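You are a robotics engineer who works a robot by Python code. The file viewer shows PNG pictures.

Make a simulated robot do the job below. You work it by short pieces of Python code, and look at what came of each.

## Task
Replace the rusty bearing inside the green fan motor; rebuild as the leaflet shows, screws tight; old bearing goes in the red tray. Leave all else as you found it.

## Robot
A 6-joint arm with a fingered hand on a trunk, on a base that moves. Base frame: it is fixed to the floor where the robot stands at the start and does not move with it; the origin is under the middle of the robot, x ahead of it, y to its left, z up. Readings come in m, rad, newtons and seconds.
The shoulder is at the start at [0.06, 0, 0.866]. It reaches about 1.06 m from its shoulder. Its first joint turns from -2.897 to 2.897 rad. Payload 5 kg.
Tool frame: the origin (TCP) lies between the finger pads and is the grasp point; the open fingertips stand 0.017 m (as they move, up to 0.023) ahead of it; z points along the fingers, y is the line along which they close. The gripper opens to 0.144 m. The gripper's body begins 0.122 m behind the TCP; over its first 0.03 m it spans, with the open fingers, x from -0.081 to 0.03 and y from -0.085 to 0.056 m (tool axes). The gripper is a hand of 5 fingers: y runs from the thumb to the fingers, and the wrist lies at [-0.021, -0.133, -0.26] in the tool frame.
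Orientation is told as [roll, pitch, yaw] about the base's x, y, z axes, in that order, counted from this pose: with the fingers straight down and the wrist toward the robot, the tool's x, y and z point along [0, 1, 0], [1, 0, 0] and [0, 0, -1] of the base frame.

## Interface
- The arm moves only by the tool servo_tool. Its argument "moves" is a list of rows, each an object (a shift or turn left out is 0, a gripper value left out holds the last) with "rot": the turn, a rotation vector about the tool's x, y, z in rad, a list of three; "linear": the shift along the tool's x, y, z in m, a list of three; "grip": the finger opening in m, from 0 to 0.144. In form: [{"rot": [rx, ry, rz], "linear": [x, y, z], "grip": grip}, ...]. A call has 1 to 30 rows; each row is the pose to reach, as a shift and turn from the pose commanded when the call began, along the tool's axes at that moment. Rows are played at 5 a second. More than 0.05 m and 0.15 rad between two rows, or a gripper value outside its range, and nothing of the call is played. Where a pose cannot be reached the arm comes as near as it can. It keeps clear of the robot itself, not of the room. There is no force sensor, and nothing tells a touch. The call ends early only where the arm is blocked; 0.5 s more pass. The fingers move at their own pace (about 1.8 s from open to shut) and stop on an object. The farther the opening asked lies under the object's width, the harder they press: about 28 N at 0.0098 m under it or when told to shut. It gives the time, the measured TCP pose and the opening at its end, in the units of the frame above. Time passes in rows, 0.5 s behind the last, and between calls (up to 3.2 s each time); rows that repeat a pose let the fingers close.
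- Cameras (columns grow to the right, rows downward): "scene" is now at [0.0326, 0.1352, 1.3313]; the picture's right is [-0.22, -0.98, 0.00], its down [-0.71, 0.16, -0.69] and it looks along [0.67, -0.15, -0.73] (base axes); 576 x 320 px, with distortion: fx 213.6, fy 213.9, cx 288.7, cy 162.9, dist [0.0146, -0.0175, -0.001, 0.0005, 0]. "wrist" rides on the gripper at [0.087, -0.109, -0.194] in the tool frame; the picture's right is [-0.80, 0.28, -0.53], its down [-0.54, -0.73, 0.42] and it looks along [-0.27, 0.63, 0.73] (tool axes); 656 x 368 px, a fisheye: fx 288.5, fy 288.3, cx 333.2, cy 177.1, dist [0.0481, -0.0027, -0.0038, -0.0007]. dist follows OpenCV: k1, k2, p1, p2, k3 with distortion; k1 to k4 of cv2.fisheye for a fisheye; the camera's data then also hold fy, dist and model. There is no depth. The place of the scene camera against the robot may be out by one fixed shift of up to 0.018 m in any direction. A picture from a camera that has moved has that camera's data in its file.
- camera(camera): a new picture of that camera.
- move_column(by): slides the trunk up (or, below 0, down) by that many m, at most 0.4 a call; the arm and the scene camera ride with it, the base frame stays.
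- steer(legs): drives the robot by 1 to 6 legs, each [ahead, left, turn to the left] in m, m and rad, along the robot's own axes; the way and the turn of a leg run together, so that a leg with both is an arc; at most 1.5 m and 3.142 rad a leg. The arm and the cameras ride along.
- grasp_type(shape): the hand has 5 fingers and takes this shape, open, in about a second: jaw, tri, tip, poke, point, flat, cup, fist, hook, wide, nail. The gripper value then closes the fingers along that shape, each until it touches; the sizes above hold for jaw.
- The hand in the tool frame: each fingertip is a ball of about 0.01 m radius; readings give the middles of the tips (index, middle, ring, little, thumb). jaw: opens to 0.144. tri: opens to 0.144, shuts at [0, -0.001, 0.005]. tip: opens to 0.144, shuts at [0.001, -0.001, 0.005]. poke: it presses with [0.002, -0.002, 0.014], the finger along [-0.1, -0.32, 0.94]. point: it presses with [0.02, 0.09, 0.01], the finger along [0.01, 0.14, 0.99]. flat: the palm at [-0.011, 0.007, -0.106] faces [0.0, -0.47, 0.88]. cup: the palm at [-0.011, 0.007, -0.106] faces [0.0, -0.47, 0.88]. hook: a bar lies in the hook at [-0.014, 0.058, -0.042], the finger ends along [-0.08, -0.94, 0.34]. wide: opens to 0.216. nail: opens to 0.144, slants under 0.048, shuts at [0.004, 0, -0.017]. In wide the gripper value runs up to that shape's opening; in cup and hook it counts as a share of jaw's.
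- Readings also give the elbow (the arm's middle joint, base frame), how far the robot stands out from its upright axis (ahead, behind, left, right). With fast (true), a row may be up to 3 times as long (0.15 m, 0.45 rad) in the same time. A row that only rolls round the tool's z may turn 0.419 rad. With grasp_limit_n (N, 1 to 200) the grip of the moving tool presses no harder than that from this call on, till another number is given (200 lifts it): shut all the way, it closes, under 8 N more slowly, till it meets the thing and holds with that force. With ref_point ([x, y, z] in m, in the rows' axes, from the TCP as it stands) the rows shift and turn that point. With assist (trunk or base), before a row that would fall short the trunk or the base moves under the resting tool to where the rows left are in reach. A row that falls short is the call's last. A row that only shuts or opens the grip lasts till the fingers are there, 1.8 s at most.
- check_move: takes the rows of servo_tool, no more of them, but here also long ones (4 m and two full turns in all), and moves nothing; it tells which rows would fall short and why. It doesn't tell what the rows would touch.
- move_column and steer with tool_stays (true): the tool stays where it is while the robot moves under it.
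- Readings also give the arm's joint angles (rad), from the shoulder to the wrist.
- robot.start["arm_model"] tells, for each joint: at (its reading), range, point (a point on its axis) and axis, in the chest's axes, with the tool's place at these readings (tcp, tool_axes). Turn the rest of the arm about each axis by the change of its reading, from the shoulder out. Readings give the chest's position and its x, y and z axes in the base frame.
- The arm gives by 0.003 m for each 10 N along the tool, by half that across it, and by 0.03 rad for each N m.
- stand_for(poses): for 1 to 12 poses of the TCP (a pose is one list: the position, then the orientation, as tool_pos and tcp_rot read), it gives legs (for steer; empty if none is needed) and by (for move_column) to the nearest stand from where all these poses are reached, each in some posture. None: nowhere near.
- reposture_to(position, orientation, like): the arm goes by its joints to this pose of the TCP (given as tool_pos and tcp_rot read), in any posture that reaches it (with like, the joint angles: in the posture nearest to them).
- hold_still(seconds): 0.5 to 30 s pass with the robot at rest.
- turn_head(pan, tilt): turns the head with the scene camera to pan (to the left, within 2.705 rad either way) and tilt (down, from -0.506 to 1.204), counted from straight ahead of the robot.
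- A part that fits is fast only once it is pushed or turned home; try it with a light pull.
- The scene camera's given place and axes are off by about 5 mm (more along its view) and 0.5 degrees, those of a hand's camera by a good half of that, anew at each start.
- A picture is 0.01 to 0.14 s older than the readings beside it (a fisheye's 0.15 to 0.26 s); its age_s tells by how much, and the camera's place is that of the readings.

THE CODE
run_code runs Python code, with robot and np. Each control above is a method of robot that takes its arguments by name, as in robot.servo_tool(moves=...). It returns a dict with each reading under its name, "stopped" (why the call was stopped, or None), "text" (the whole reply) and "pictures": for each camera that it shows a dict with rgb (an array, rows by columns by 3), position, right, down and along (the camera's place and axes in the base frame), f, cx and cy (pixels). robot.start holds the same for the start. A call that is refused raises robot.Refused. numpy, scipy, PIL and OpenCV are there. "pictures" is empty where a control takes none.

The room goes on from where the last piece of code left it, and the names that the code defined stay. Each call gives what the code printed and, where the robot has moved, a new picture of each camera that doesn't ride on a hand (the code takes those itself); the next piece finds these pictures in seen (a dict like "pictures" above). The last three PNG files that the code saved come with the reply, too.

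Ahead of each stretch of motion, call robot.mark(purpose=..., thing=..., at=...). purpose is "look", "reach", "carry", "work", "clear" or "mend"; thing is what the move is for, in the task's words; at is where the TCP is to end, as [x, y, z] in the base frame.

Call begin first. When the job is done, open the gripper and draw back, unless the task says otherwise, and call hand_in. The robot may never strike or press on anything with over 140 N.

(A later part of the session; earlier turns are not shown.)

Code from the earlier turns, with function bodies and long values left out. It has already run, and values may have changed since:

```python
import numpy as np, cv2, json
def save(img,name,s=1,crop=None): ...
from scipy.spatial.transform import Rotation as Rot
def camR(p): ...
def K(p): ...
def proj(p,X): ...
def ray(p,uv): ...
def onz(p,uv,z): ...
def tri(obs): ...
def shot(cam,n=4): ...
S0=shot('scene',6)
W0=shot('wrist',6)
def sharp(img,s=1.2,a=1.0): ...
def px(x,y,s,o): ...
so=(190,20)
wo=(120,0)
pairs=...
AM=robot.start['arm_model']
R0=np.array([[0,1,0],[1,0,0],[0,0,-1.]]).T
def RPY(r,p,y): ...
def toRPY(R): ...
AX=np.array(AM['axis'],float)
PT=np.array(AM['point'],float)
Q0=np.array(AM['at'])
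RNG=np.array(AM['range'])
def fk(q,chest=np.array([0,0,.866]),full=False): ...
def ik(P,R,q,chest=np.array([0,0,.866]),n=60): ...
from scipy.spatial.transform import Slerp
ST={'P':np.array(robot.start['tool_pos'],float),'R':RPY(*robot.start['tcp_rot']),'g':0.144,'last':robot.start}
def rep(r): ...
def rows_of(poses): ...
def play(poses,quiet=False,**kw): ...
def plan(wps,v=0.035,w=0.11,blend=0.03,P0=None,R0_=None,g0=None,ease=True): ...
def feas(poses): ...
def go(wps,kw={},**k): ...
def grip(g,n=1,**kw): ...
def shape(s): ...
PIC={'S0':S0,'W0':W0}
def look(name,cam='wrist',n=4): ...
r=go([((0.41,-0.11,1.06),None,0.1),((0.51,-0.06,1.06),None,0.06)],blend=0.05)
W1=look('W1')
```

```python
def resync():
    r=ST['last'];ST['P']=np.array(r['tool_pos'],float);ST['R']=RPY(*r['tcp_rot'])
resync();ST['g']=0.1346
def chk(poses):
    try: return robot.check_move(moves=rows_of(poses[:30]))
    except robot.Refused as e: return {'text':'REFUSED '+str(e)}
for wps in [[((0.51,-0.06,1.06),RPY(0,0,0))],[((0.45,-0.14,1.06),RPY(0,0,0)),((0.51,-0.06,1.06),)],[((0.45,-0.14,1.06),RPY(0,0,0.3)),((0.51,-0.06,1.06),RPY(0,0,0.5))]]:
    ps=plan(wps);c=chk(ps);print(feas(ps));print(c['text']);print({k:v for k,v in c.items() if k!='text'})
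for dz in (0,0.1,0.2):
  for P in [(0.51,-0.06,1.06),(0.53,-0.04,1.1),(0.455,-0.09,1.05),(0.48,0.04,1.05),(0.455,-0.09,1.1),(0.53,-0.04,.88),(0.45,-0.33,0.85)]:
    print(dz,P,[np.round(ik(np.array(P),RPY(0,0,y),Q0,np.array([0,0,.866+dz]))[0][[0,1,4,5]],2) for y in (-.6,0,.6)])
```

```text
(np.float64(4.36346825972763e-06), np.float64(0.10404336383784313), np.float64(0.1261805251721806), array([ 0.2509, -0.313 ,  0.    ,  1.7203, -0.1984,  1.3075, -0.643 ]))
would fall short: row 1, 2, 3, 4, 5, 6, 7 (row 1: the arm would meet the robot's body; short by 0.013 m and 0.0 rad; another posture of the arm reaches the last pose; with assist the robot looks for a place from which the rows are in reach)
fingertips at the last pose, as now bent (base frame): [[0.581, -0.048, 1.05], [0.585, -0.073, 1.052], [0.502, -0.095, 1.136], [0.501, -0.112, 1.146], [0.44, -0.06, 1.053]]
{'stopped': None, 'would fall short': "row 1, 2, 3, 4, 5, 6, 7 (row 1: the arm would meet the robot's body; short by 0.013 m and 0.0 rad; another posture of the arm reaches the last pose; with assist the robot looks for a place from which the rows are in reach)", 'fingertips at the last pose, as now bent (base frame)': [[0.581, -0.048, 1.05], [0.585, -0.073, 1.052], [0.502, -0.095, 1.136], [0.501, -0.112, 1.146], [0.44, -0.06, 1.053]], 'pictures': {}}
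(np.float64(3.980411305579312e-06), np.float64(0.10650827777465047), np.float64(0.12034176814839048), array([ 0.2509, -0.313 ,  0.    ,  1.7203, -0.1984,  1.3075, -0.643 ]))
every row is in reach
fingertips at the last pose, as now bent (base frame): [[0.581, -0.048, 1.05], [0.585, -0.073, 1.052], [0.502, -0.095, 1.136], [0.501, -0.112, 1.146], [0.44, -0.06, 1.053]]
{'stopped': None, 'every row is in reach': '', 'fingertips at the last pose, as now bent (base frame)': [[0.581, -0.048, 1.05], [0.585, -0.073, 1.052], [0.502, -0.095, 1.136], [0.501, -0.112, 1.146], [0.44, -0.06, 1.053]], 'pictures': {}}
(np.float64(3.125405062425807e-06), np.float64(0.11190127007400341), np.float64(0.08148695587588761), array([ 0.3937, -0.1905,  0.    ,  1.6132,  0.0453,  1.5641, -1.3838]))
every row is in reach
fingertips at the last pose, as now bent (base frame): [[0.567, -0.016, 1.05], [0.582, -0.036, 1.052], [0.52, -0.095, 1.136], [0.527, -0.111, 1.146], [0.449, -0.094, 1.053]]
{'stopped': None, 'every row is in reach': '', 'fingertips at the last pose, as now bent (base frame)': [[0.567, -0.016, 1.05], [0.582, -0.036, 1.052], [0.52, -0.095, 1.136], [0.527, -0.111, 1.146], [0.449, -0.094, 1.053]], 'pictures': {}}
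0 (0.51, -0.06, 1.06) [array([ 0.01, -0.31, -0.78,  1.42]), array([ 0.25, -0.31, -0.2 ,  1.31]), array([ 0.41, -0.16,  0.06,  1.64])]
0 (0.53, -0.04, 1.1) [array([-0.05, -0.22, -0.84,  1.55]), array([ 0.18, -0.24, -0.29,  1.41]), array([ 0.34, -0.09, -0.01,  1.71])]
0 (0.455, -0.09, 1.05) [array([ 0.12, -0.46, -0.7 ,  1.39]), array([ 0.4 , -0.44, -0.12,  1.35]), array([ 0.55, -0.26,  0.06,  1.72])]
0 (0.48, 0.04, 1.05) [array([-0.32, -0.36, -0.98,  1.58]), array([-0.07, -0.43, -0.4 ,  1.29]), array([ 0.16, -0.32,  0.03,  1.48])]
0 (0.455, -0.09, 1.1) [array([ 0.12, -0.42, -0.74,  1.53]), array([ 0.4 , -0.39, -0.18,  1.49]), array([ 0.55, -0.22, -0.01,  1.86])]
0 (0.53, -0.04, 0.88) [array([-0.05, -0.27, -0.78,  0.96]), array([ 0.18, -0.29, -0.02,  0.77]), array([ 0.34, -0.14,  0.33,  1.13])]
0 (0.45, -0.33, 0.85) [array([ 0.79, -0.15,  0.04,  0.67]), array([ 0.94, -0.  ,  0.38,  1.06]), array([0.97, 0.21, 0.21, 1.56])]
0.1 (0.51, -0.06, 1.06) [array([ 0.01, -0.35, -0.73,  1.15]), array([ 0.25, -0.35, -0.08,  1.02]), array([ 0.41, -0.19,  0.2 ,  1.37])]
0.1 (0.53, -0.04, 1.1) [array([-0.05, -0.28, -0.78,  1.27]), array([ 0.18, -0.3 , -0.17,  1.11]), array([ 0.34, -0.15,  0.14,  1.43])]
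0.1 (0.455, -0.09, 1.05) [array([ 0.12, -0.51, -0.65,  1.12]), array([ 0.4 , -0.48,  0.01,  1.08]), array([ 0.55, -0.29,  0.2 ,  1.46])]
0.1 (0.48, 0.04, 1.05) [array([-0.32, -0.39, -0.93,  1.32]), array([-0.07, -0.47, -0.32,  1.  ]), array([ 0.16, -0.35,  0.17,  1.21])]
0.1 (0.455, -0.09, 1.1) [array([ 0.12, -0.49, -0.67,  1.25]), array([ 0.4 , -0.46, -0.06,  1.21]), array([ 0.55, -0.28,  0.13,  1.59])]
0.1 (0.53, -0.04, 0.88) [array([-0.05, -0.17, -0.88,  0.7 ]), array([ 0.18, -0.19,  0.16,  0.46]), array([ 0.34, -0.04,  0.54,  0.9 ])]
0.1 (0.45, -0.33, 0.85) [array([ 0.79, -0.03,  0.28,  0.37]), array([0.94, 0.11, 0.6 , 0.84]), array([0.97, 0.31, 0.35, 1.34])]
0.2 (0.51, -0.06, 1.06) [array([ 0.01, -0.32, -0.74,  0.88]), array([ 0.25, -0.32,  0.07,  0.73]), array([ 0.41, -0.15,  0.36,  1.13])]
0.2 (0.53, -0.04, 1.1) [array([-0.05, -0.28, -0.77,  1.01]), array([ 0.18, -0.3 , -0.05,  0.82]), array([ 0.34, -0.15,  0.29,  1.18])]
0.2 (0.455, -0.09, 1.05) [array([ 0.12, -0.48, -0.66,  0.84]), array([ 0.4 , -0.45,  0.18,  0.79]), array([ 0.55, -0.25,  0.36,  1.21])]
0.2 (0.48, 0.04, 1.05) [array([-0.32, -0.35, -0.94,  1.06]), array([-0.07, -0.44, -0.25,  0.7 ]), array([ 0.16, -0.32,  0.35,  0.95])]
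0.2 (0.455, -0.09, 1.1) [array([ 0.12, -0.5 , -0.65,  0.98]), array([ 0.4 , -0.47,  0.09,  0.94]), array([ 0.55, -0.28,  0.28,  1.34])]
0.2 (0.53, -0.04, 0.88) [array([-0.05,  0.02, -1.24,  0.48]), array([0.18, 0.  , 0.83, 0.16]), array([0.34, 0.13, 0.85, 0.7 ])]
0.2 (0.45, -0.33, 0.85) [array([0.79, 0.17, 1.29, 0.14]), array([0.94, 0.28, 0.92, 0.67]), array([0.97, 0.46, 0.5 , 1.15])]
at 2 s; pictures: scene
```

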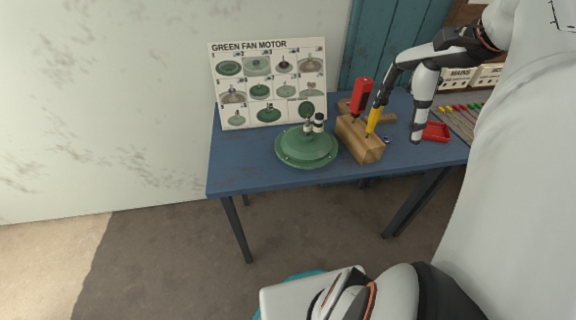

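```python
def go(wps,kw={},**k):
    ps=plan(wps,**k);f=feas(ps)
    assert f[0]<1e-3,f
    return run(ps,**kw)
def run(ps,**kw):
    sub=ps if len(ps)<=30 else [ps[int(round(i))] for i in np.linspace(0,len(ps)-1,30)]
    c=chk(sub)
    assert 'every row is in reach' in c,c['text']
    r=play(ps,**kw)
    if 'out of reach' in r['text']: print(r['text']);resync()
    return r
r=go([((0.45,-0.14,1.06),RPY(0,0,0),0.1),((0.51,-0.06,1.06),None,0.06)],blend=0.05)
print(r['fingertips'])
W2=look('W2');S2=look('S2','scene')
save(sharp(W2['rgb']),'a.png',2.2)
```

```text
t 4.0 pos [0.5112, -0.0586, 1.0576] rot [-0.001, 0.002, -0.001] w 0.0604 | err mm [ 1.2  1.4 -2.4] mrad [-1.  2. -1.] stopped None
[[0.0118, 0.0393, 0.0062], [-0.012, 0.0383, 0.0063], [-0.0349, -0.0102, -0.079], [-0.052, -0.0107, -0.0889], [0.0011, -0.0406, 0.0043]]
at 4 s; pictures: scene, a.png
```

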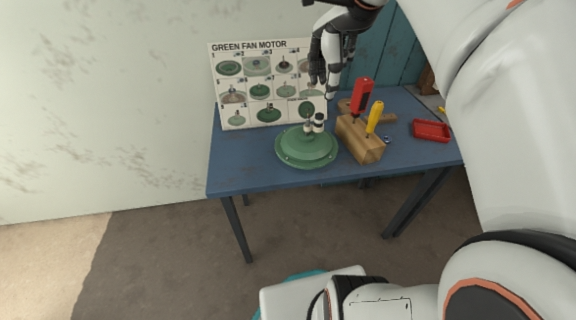

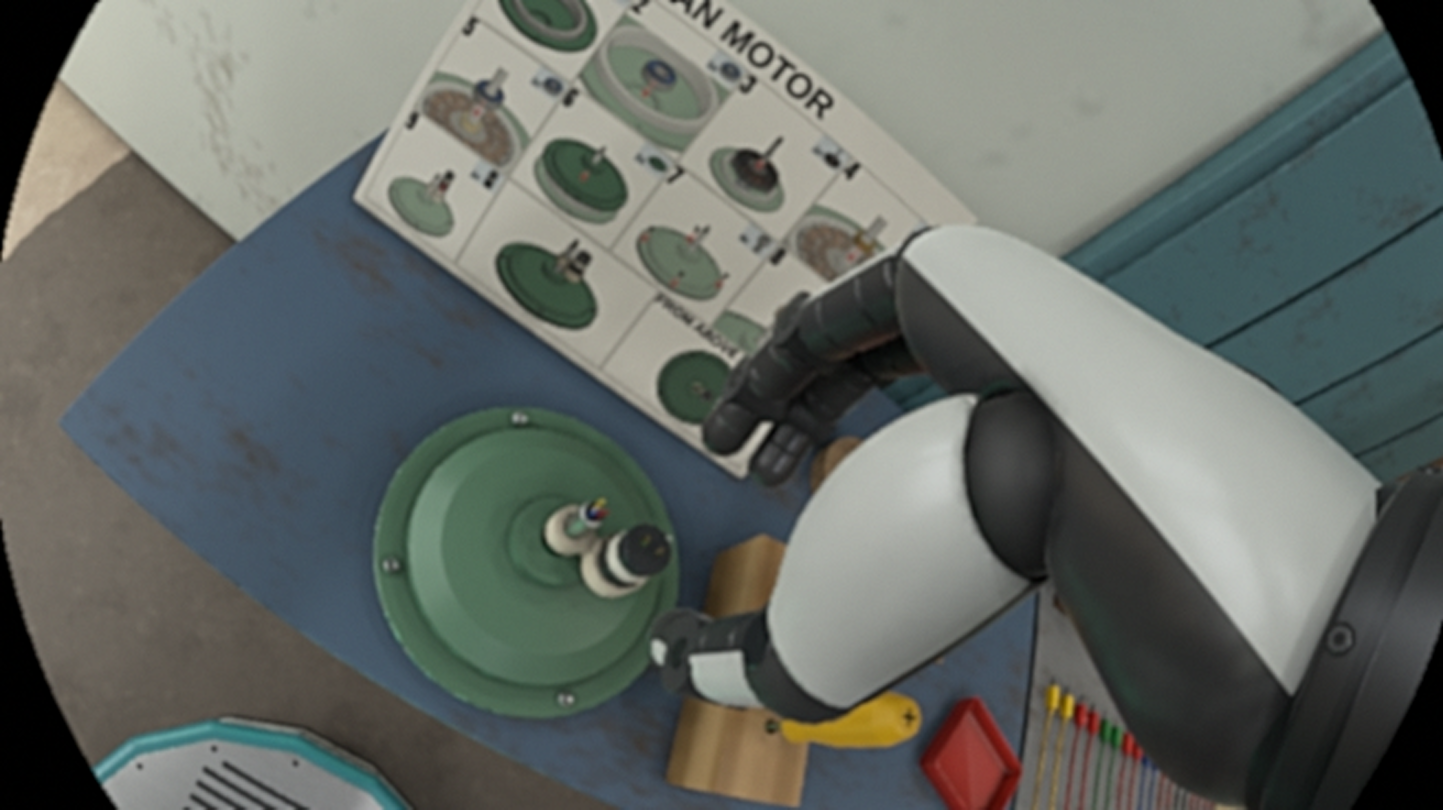

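```python
resync();ST['R']=RPY(0,0,0)
def virt(p,X,size=0.1,n=900,up=(0,0,1),sh=True):
    """pinhole view from the same camera place toward X, width size (m) at X"""
    X=np.array(X,float);a=X-p['position'];d=np.linalg.norm(a);a/=d
    r=np.cross(a,up);r/=np.linalg.norm(r);dn=np.cross(a,r)
    u=(np.arange(n)-(n-1)/2)/n*size;U,V=np.meshgrid(u,u)
    P=X+U[...,None]*r+V[...,None]*dn
    uv=proj(p,P.reshape(-1,3)).reshape(n,n,2).astype(np.float32)
    im=cv2.remap(sharp(p['rgb']) if sh else p['rgb'],uv[...,0],uv[...,1],cv2.INTER_CUBIC)
    def back(x,y): return proj(p,X+(x-(n-1)/2)/n*size*r+(y-(n-1)/2)/n*size*dn)[0]
    def fwd(Y):
        Y=np.atleast_2d(Y)-p['position'];Y=Y*(d/(Y@a))[:,None]+p['position']-X
        return np.c_[Y@r,Y@dn]/size*n+(n-1)/2
    return im,back,fwd
def ortho(p,c,z,size,n=900,sh=True):
    """top view on the plane z: up = +x, left = +y"""
    u=(np.arange(n)-(n-1)/2)/n*size;U,V=np.meshgrid(u,u)
    P=np.stack([c[0]-V,c[1]-U,np.full_like(U,z)],-1)
    uv=proj(p,P.reshape(-1,3)).reshape(n,n,2).astype(np.float32)
    im=cv2.remap(sharp(p['rgb']) if sh else p['rgb'],uv[...,0],uv[...,1],cv2.INTER_CUBIC)
    return im,(lambda x,y: np.array([c[0]-(y-(n-1)/2)/n*size,c[1]-(x-(n-1)/2)/n*size,z]))
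im,_,_=virt(W2,(0.72,0.05,0.94),0.5,1400);save(im,'a.png')
save(sharp(W2['rgb']),'b.png',8,(160,175,330,335))
save(sharp(S2['rgb']),'c.png',8,(325,65,480,175))
```

```text
at 4 s; pictures: a.png, b.png, c.png
```

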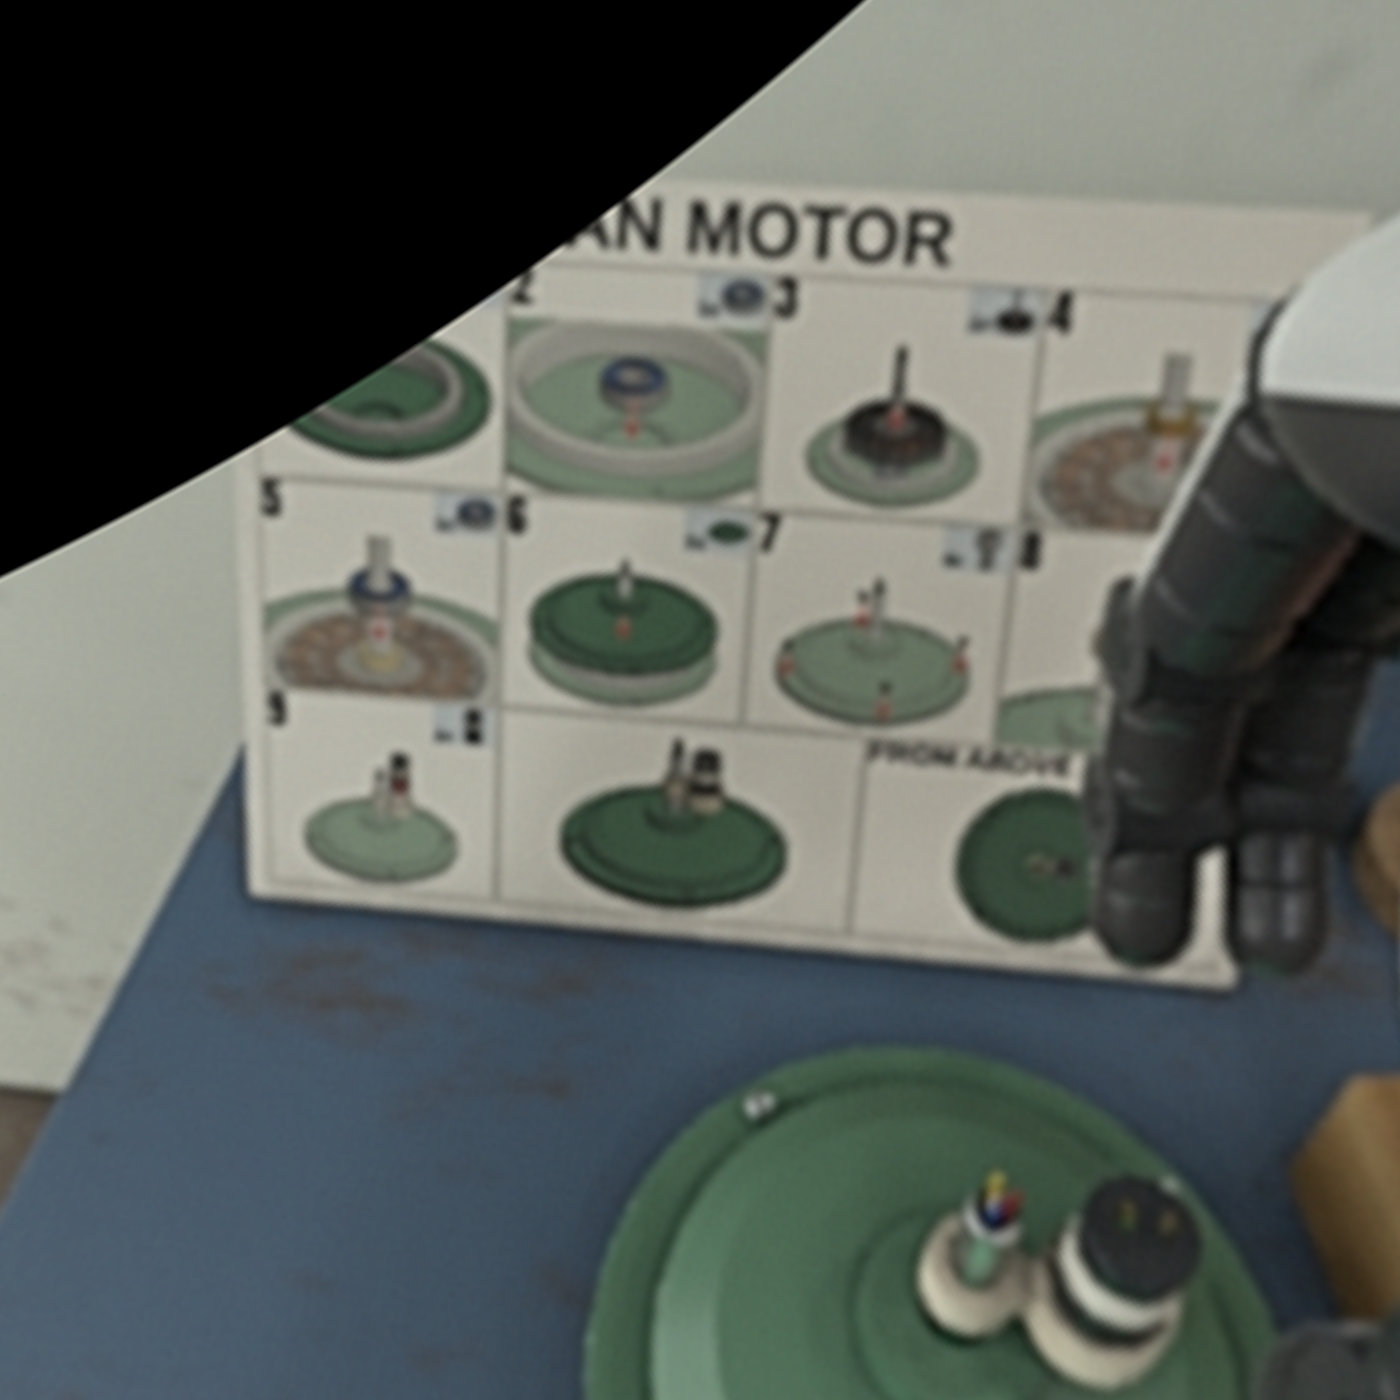

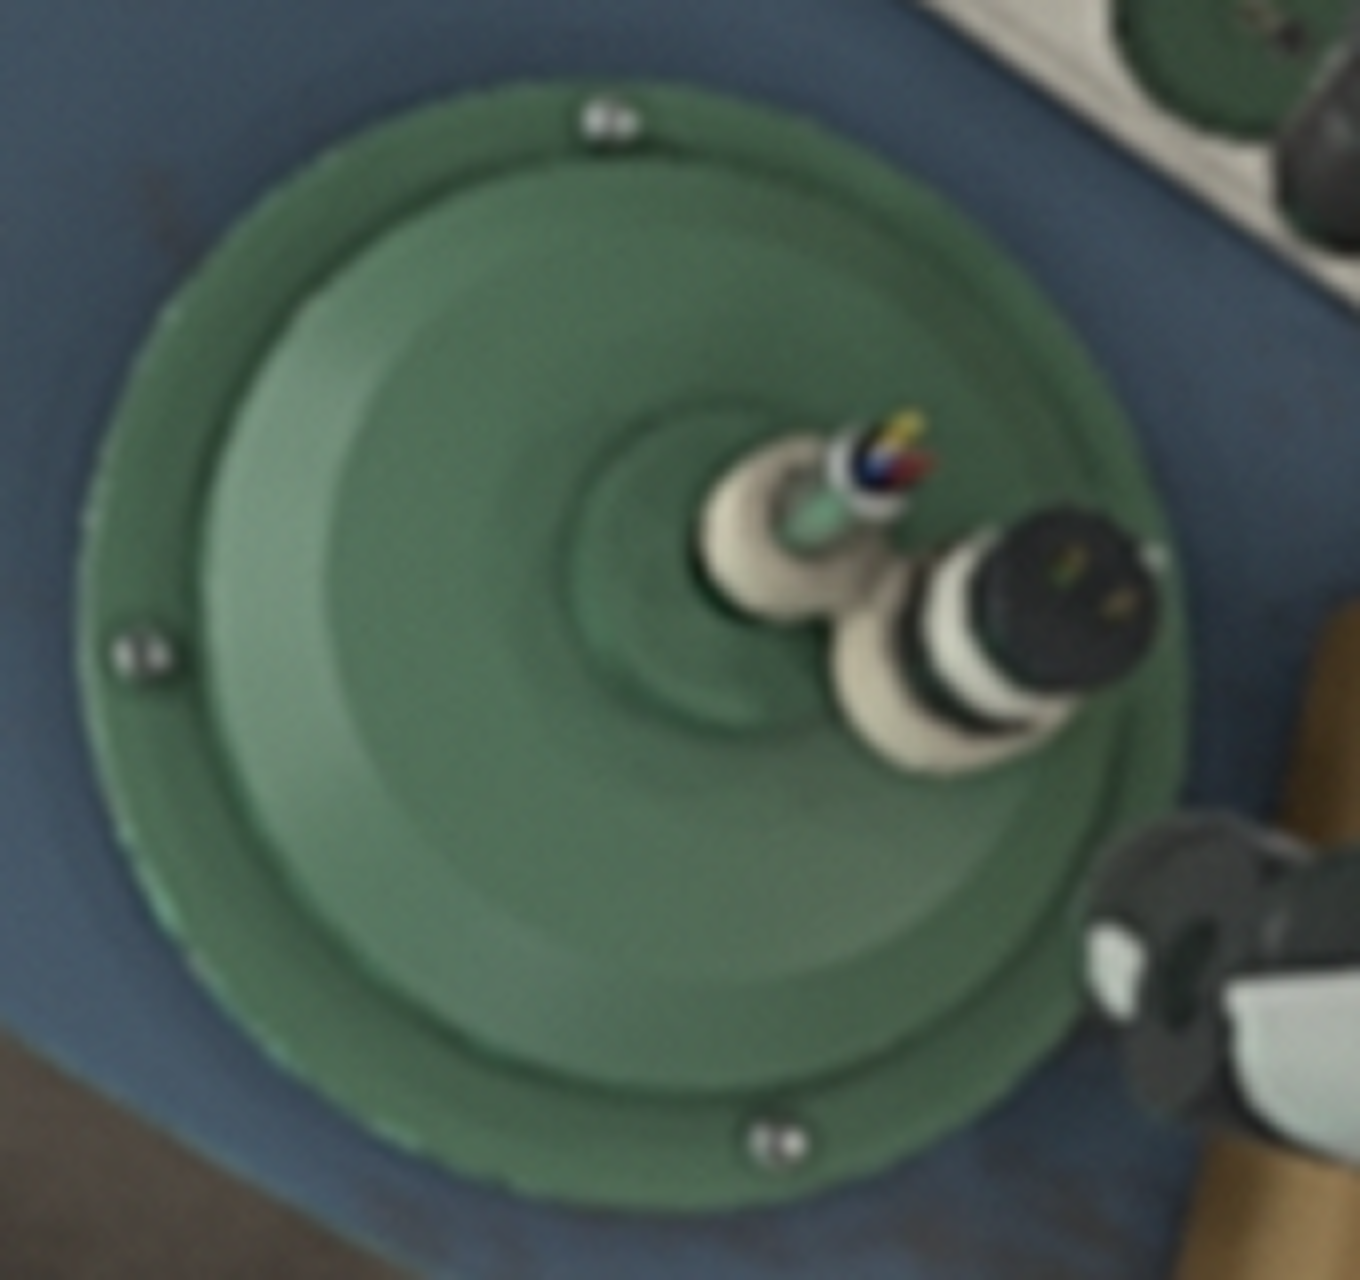

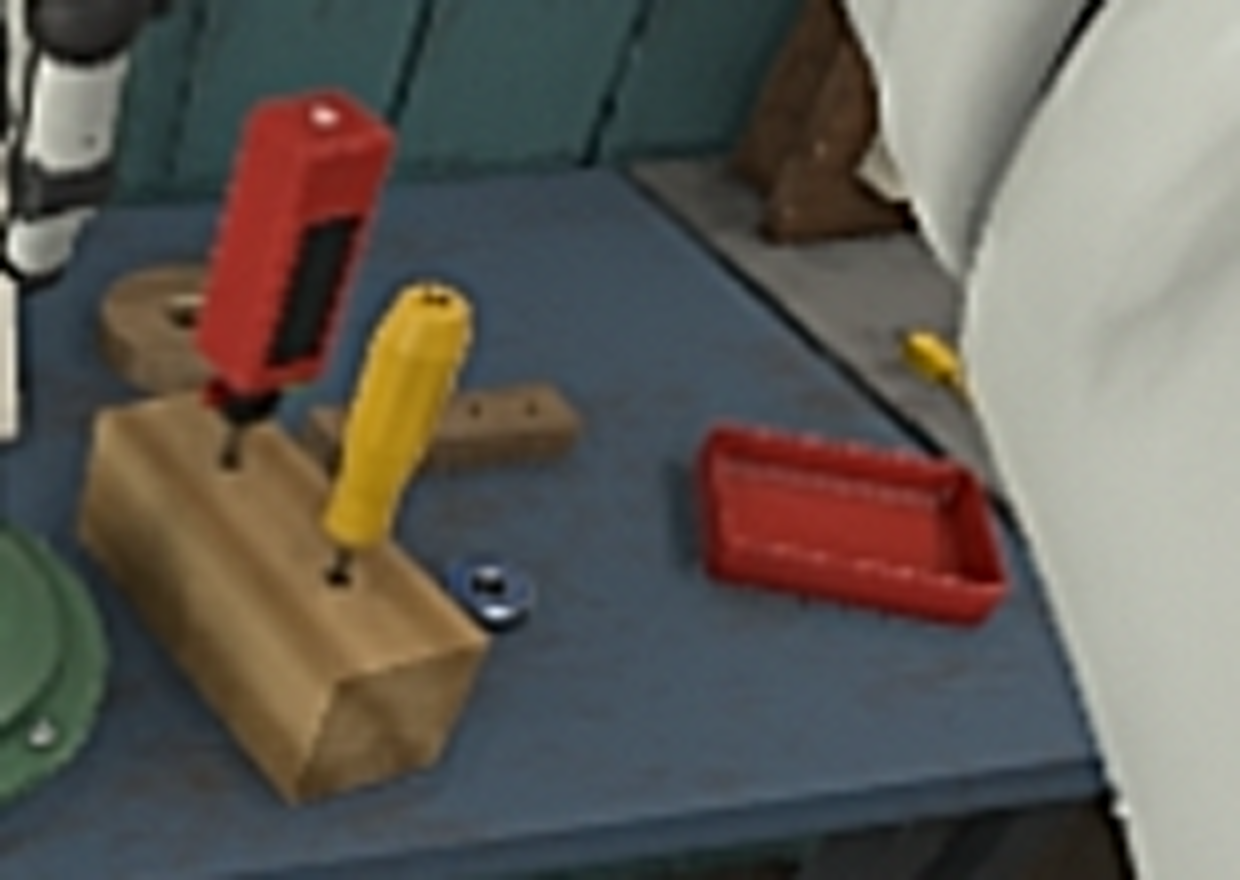

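```python
o2=(160,175)
OBS={}
def ob(name,pic,uv): OBS.setdefault(name,{})[pic]=np.array(uv,float)
for k,(a,b) in pairs.items():
    ob(k,'S0',px(*a,5,so));ob(k,'W0',px(*b,5,wo))
ob('screwC','W0',px(698,590,5,wo))
for k,v in {'screwA':(142,655),'screwB':(779,1141),'screwD':(610,119),'shaft':(872,470),'captop':(1068,600)}.items(): ob(k,'W2',px(*v,8,o2))
for k,v in {'leafBL':(353,199),'leafBR':(745,478),'yelhole':(772,726),'tcorner':(59,425)}.items(): ob(k,'W2',px(*v,2.2,(0,0)))
ob('tcorner','S0',px(82,872,5,so));ob('tcorner','W0',px(48,133,2,(0,0)))
for k,o in OBS.items():
    if 'W2' in o: print(k,*tri([(PIC[n],uv) for n,uv in o.items() if n[0]=='W']))
ims=[ortho(p,(0.58,0.05),0.83,0.6,700)[0] for p in (W0,W2)]
save(np.hstack(ims),'a.png')
```

```text
screwA [0.482  0.0439 0.8426] [array([-0.4,  0.1]), array([ 0.4, -0.1])]
screwB [ 0.4596 -0.0919  0.8427] [array([-0.1,  0. ]), array([0.1, 0. ])]
screwD [0.6189 0.022  0.8408] [array([-0.1,  0. ]), array([ 0.1, -0. ])]
yelhole [ 0.4934 -0.2273  0.873 ] [array([-0.3,  0.1]), array([ 0.3, -0.1])]
leafBL [0.7301 0.2531 0.7933] [array([-0.5,  0.1]), array([ 0.6, -0.1])]
leafBR [ 0.7021 -0.1741  0.8063] [array([ 0.9, -0.3]), array([-0.9,  0.4])]
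captop [ 0.5327 -0.0681  0.9533] [array([-0.7,  0.2]), array([ 0.8, -0.2])]
shaft [ 0.5382 -0.0351  0.9444] [array([-0.2,  0.1]), array([ 0.2, -0. ])]
tcorner [0.4311 0.2977 0.8013] [array([ 0.9, -0.2]), array([-0.8,  0. ])]
at 4 s; pictures: a.png
```

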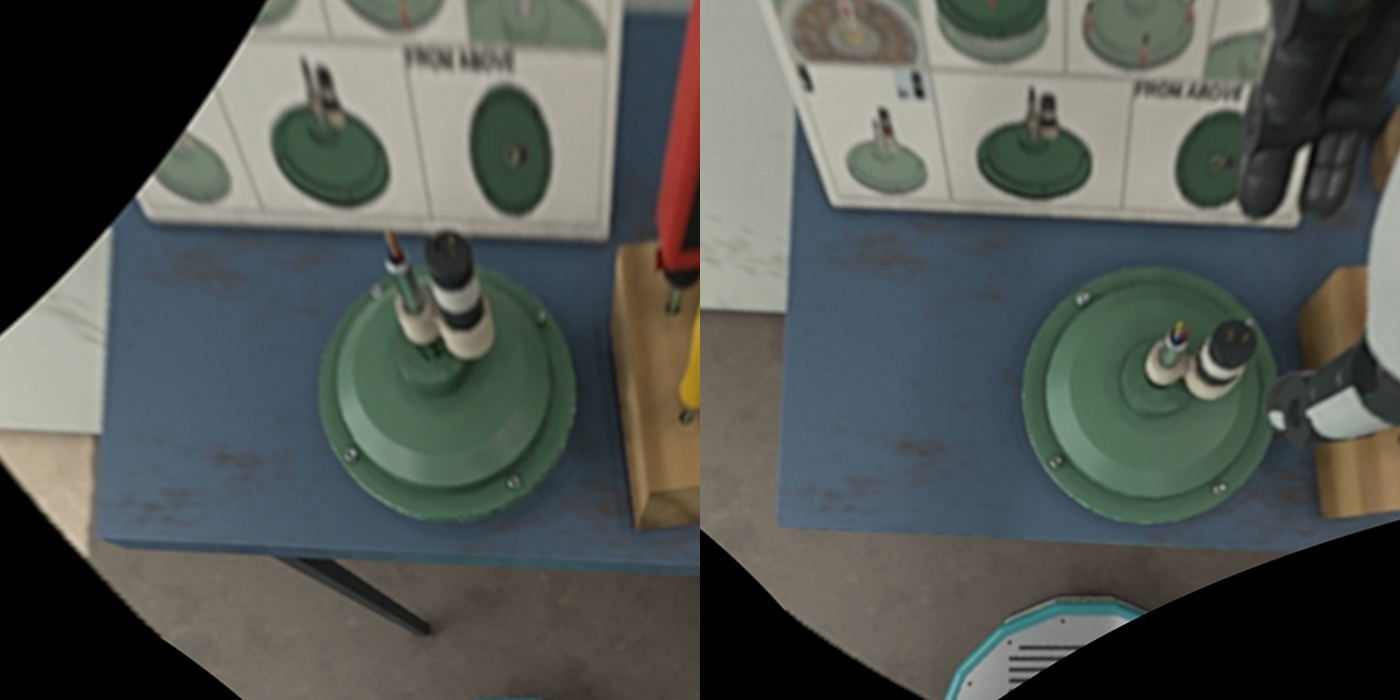

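```python
def circ(c,r,z,n=120):
    a=np.linspace(0,2*np.pi,n);return np.c_[c[0]+r*np.cos(a),c[1]+r*np.sin(a),np.full(n,z)]
def overlay(p,X,size,curves,n=700,pts=()):
    im,back,fwd=virt(p,X,size,n);im=np.ascontiguousarray(im)
    for cu in curves:
        for q in fwd(cu)[::2]: cv2.circle(im,(int(round(q[0]*16)),int(round(q[1]*16))),12,(255,0,255),-1,cv2.LINE_AA,4)
    for Y in pts:
        q=fwd(Y)[0];cv2.drawMarker(im,(int(round(q[0])),int(round(q[1]))),(0,255,255),cv2.MARKER_CROSS,14,1)
    return im
C=np.array([0.539,-0.035]);CC=np.array([0.5327,-0.0681])
cur=[circ(C,0.0075,0.944,40),circ(C,0.0245,0.878),circ(C,0.0135,0.905,60),circ(CC,0.014,0.953,60),circ(CC,0.0175,0.905,60),circ(C,0.07,0.866,200),circ(C,0.087,0.852,200),circ(C,0.107,0.838,300)]
save(np.hstack([overlay(p,(0.538,-0.045,0.9),0.15,cur) for p in (W0,W2)]),'a.png')
save(np.hstack([overlay(p,(0.538,-0.035,0.86),0.26,cur) for p in (W0,W2)]),'b.png')
def tipsw(p): return p['tcp']+p['tips']@p['Rt'].T
def sphere(p,c,r):
    a=c-p['position'];a/=np.linalg.norm(a);u=np.cross(a,[0,0,1]);u/=np.linalg.norm(u);v=np.cross(a,u);t=np.linspace(0,6.283,60)
    return c+r*(np.cos(t)[:,None]*u+np.sin(t)[:,None]*v)
save(np.hstack([overlay(p,p['tcp'],0.2,[sphere(p,c,.01) for c in tipsw(p)]) for p in (W0,W2)]),'c.png')
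```

```text
at 4 s; pictures: a.png, b.png, c.png
```

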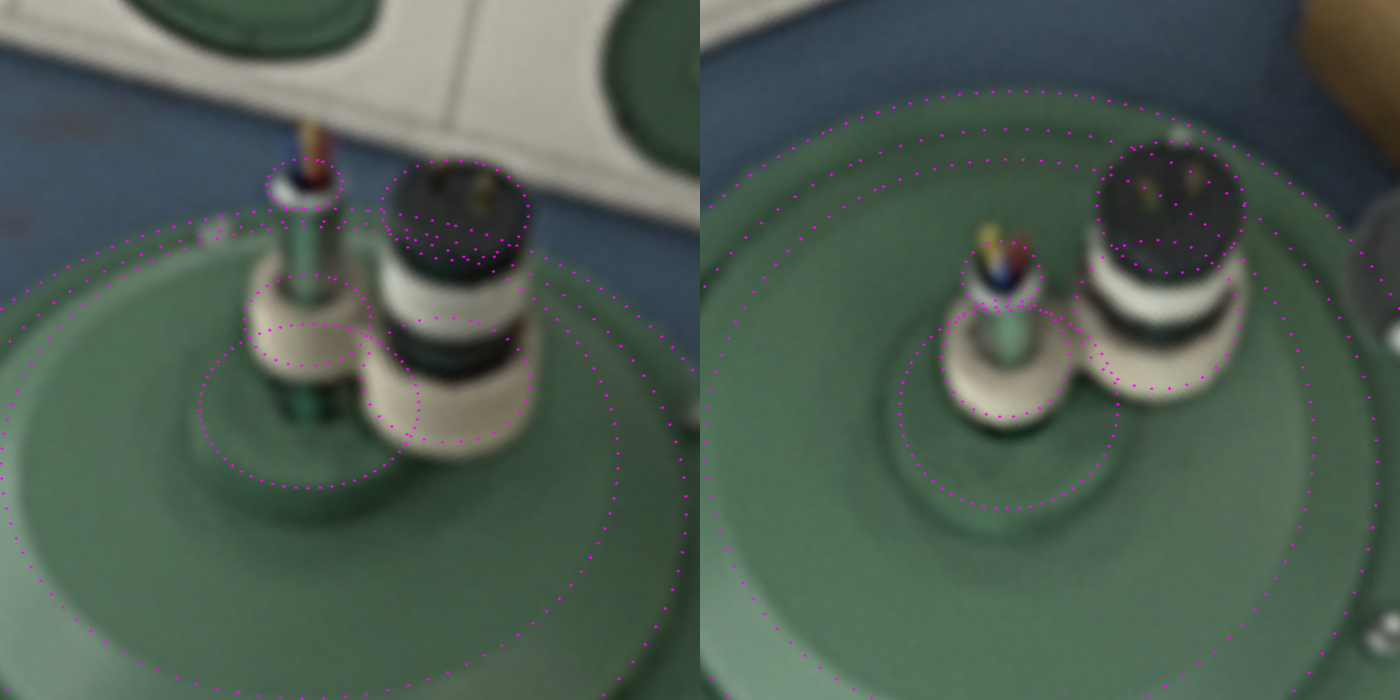

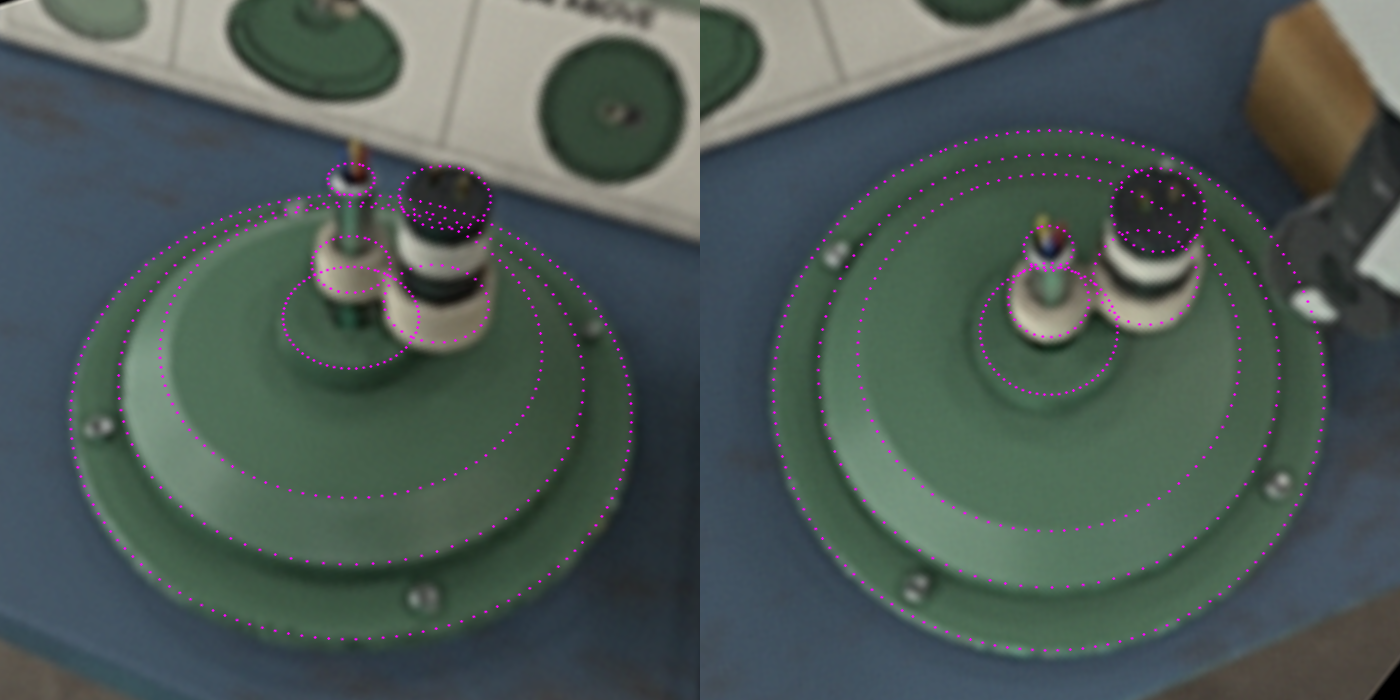

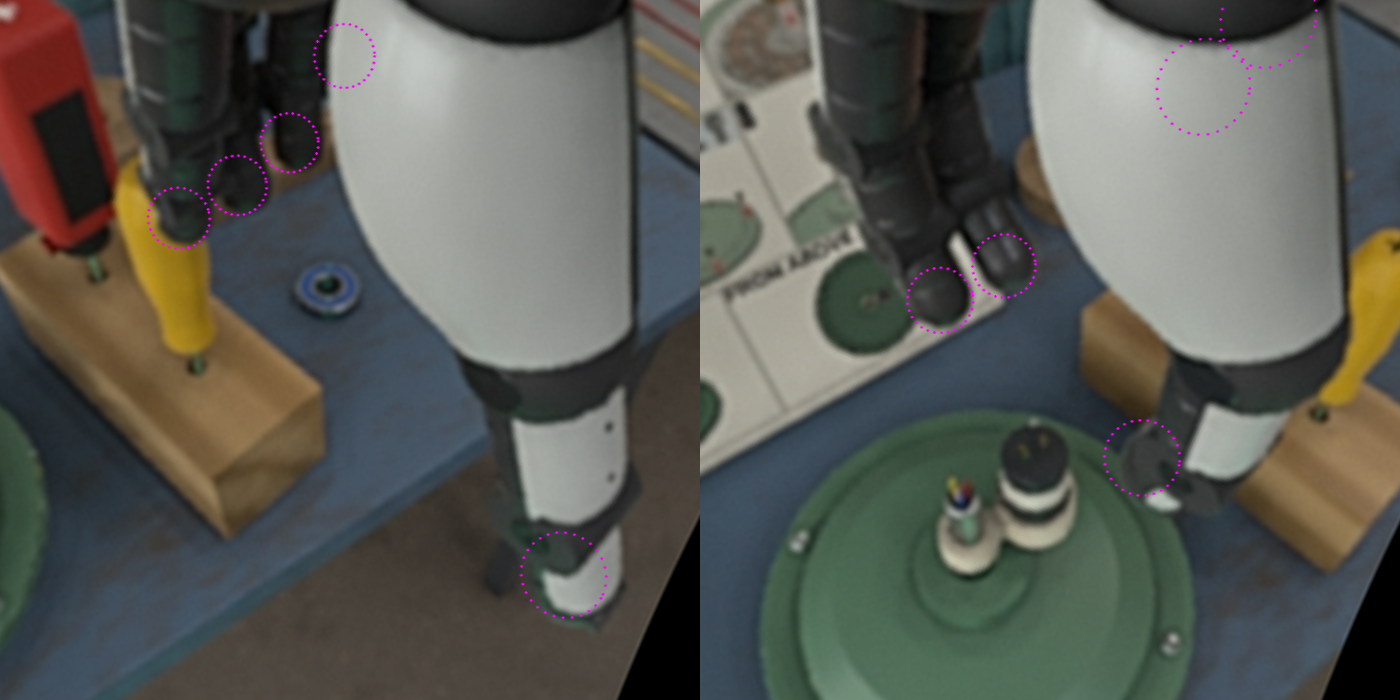

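```python
YC=-0.18
for P in [(0.462,0.235,0.84),(0.462,0.235,0.9),(0.465,0.135,0.81),(0.465,0.135,0.9),(0.47,0.135,0.98),(0.60,0.185,0.86),(0.6,0.185,1.0)]:
    out=[]
    for y in (-0.6,-0.18,0.3,0.8,1.2):
        c=chk([(np.array(P),RPY(0,0,y),None)]);out.append(('ok' if 'every row is in reach' in c else 'NO',round(ik(np.array(P),RPY(0,0,y),Q0)[0][1],2)))
    print(P,out)
Pcap=np.array([0.5322,-0.0681,0.943])
robot.mark(purpose='reach',thing='capacitor on the fan motor',at=list(map(float,Pcap)))
r=go([(Pcap+[0,0,0.05],RPY(0,0,YC),0.055),(Pcap,None,0.05)],v=0.025)
print(r['fingertips'])
W3=look('W3')
cur=[circ(C,0.0075,0.944,40),circ(C,0.026,0.876),circ(C,0.0135,0.902,60),circ(CC,0.014,0.953,60),circ(CC,0.0175,0.902,60)]
save(sharp(W3['rgb']),'a.png',2.2)
save(overlay(W3,(0.538,-0.055,0.93),0.13,cur+[sphere(W3,c,.01) for c in tipsw(W3)],1000),'b.png')
```

```text
(0.462, 0.235, 0.84) [('ok', np.float64(-0.08)), ('ok', np.float64(-0.21)), ('ok', np.float64(-0.29)), ('ok', np.float64(-0.24)), ('ok', np.float64(-0.13))]
(0.462, 0.235, 0.9) [('ok', np.float64(-0.12)), ('ok', np.float64(-0.25)), ('ok', np.float64(-0.33)), ('ok', np.float64(-0.28)), ('ok', np.float64(-0.17))]
(0.465, 0.135, 0.81) [('ok', np.float64(-0.23)), ('ok', np.float64(-0.35)), ('ok', np.float64(-0.38)), ('ok', np.float64(-0.27)), ('ok', np.float64(-0.13))]
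(0.465, 0.135, 0.9) [('ok', np.float64(-0.3)), ('NO', np.float64(-0.41)), ('NO', np.float64(-0.44)), ('ok', np.float64(-0.34)), ('ok', np.float64(-0.2))]
(0.47, 0.135, 0.98) [('ok', np.float64(-0.29)), ('ok', np.float64(-0.4)), ('ok', np.float64(-0.43)), ('ok', np.float64(-0.33)), ('ok', np.float64(-0.2))]
(0.6, 0.185, 0.86) [('ok', np.float64(0.12)), ('ok', np.float64(0.02)), ('ok', np.float64(-0.01)), ('ok', np.float64(0.08)), ('ok', np.float64(0.21))]
(0.6, 0.185, 1.0) [('ok', np.float64(0.1)), ('ok', np.float64(-0.01)), ('ok', np.float64(-0.03)), ('ok', np.float64(0.05)), ('ok', np.float64(0.19))]
t 5.6 pos [0.533, -0.068, 0.9446] rot [0.003, 0.001, -0.18] w 0.0476 | err mm [0.8 0.1 1.6] mrad [ 3.  0. -0.] stopped None
[[0.0119, 0.0345, 0.0065], [-0.0116, 0.0351, 0.0059], [-0.0349, -0.0102, -0.079], [-0.0517, -0.0122, -0.0886], [0.0002, -0.0363, 0.0053]]
at 6 s; pictures: scene, a.png, b.png
```

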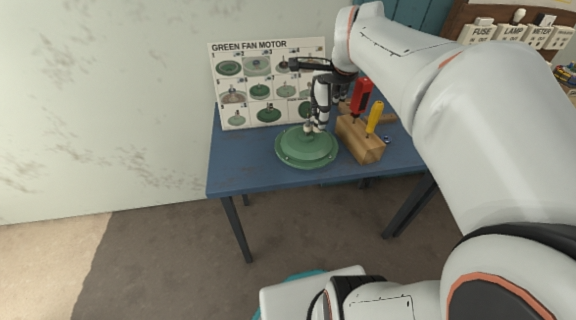

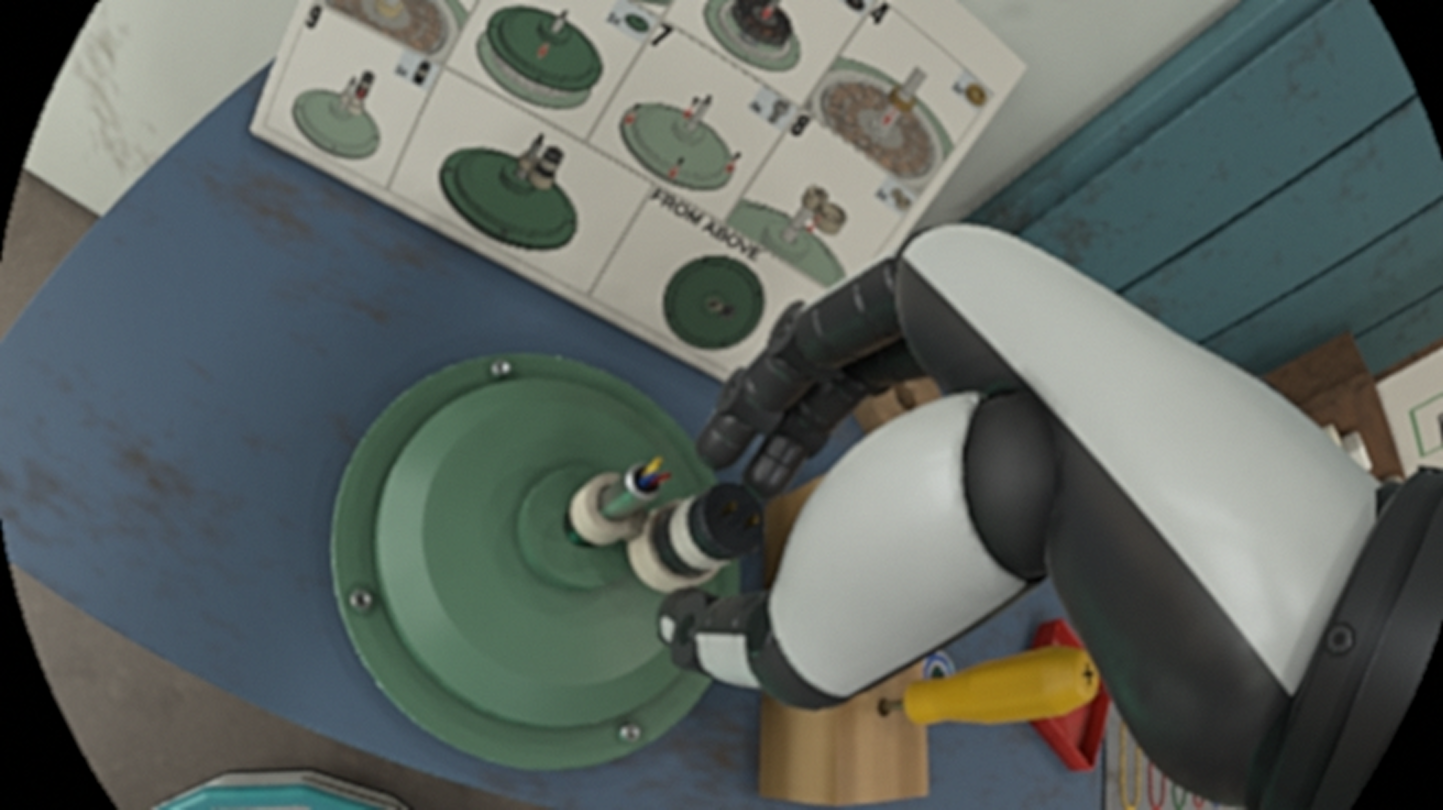

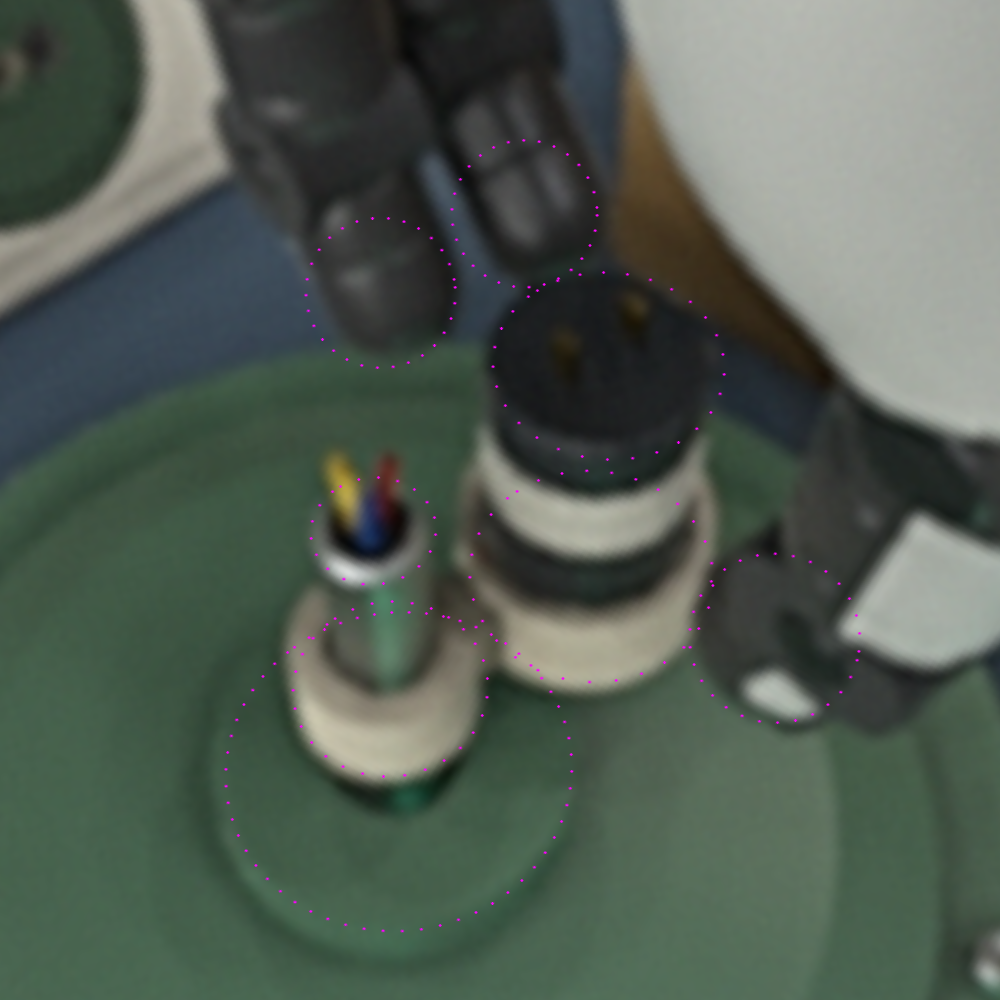

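```python
for p in (W0,W1,W2,W3): print(p['Rt'].T@(p['position']-p['tcp']), Rot.from_matrix(p['Rt'].T@camR(p).T).as_rotvec())
robot.mark(purpose='work',thing='capacitor: pull out of its clip',at=[0.532,-0.068,0.98])
r=grip(0.012,grasp_limit_n=22);print(r['fingertips'])
W4=look('W4')
r=go([(ST['P']+[0,0,0.03],)],v=0.008);print(r['fingertips'])
W5=look('W5')
save(np.hstack([overlay(p,(0.538,-0.055,0.94),0.13,cur,700) for p in (W4,W5)]),'b.png')
```

```text
[ 0.0853 -0.1081 -0.1922] [-0.6107  0.8011  2.4822]
[ 0.0856 -0.109  -0.1929] [-0.6098  0.8038  2.4809]
[ 0.0869 -0.109  -0.1942] [-0.6114  0.8004  2.482 ]
[ 0.0857 -0.107  -0.1934] [-0.61    0.7987  2.4831]
t 7.5 pos [0.5333, -0.0685, 0.9445] rot [0.001, 0.001, -0.18] w 0.0187 | err mm [ 1.1 -0.4  1.5] mrad [ 1.  1. -0.] stopped None
[[0.013, 0.0199, 0.0065], [-0.0125, 0.0178, 0.0049], [-0.0356, -0.0091, -0.0908], [-0.052, -0.0085, -0.099], [0.0, -0.0208, 0.0035]]
t 8.8 pos [0.5322, -0.07, 0.9732] rot [0.002, -0.001, -0.179] w 0.0179 | err mm [ 0.  -1.9  0.2] mrad [ 2. -1.  1.] stopped None
[[0.0137, 0.0193, 0.0057], [-0.0125, 0.0178, 0.0049], [-0.0354, -0.0058, -0.0925], [-0.0528, -0.0066, -0.0998], [0.0, -0.0208, 0.0035]]
at 9 s; pictures: scene, b.png
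```

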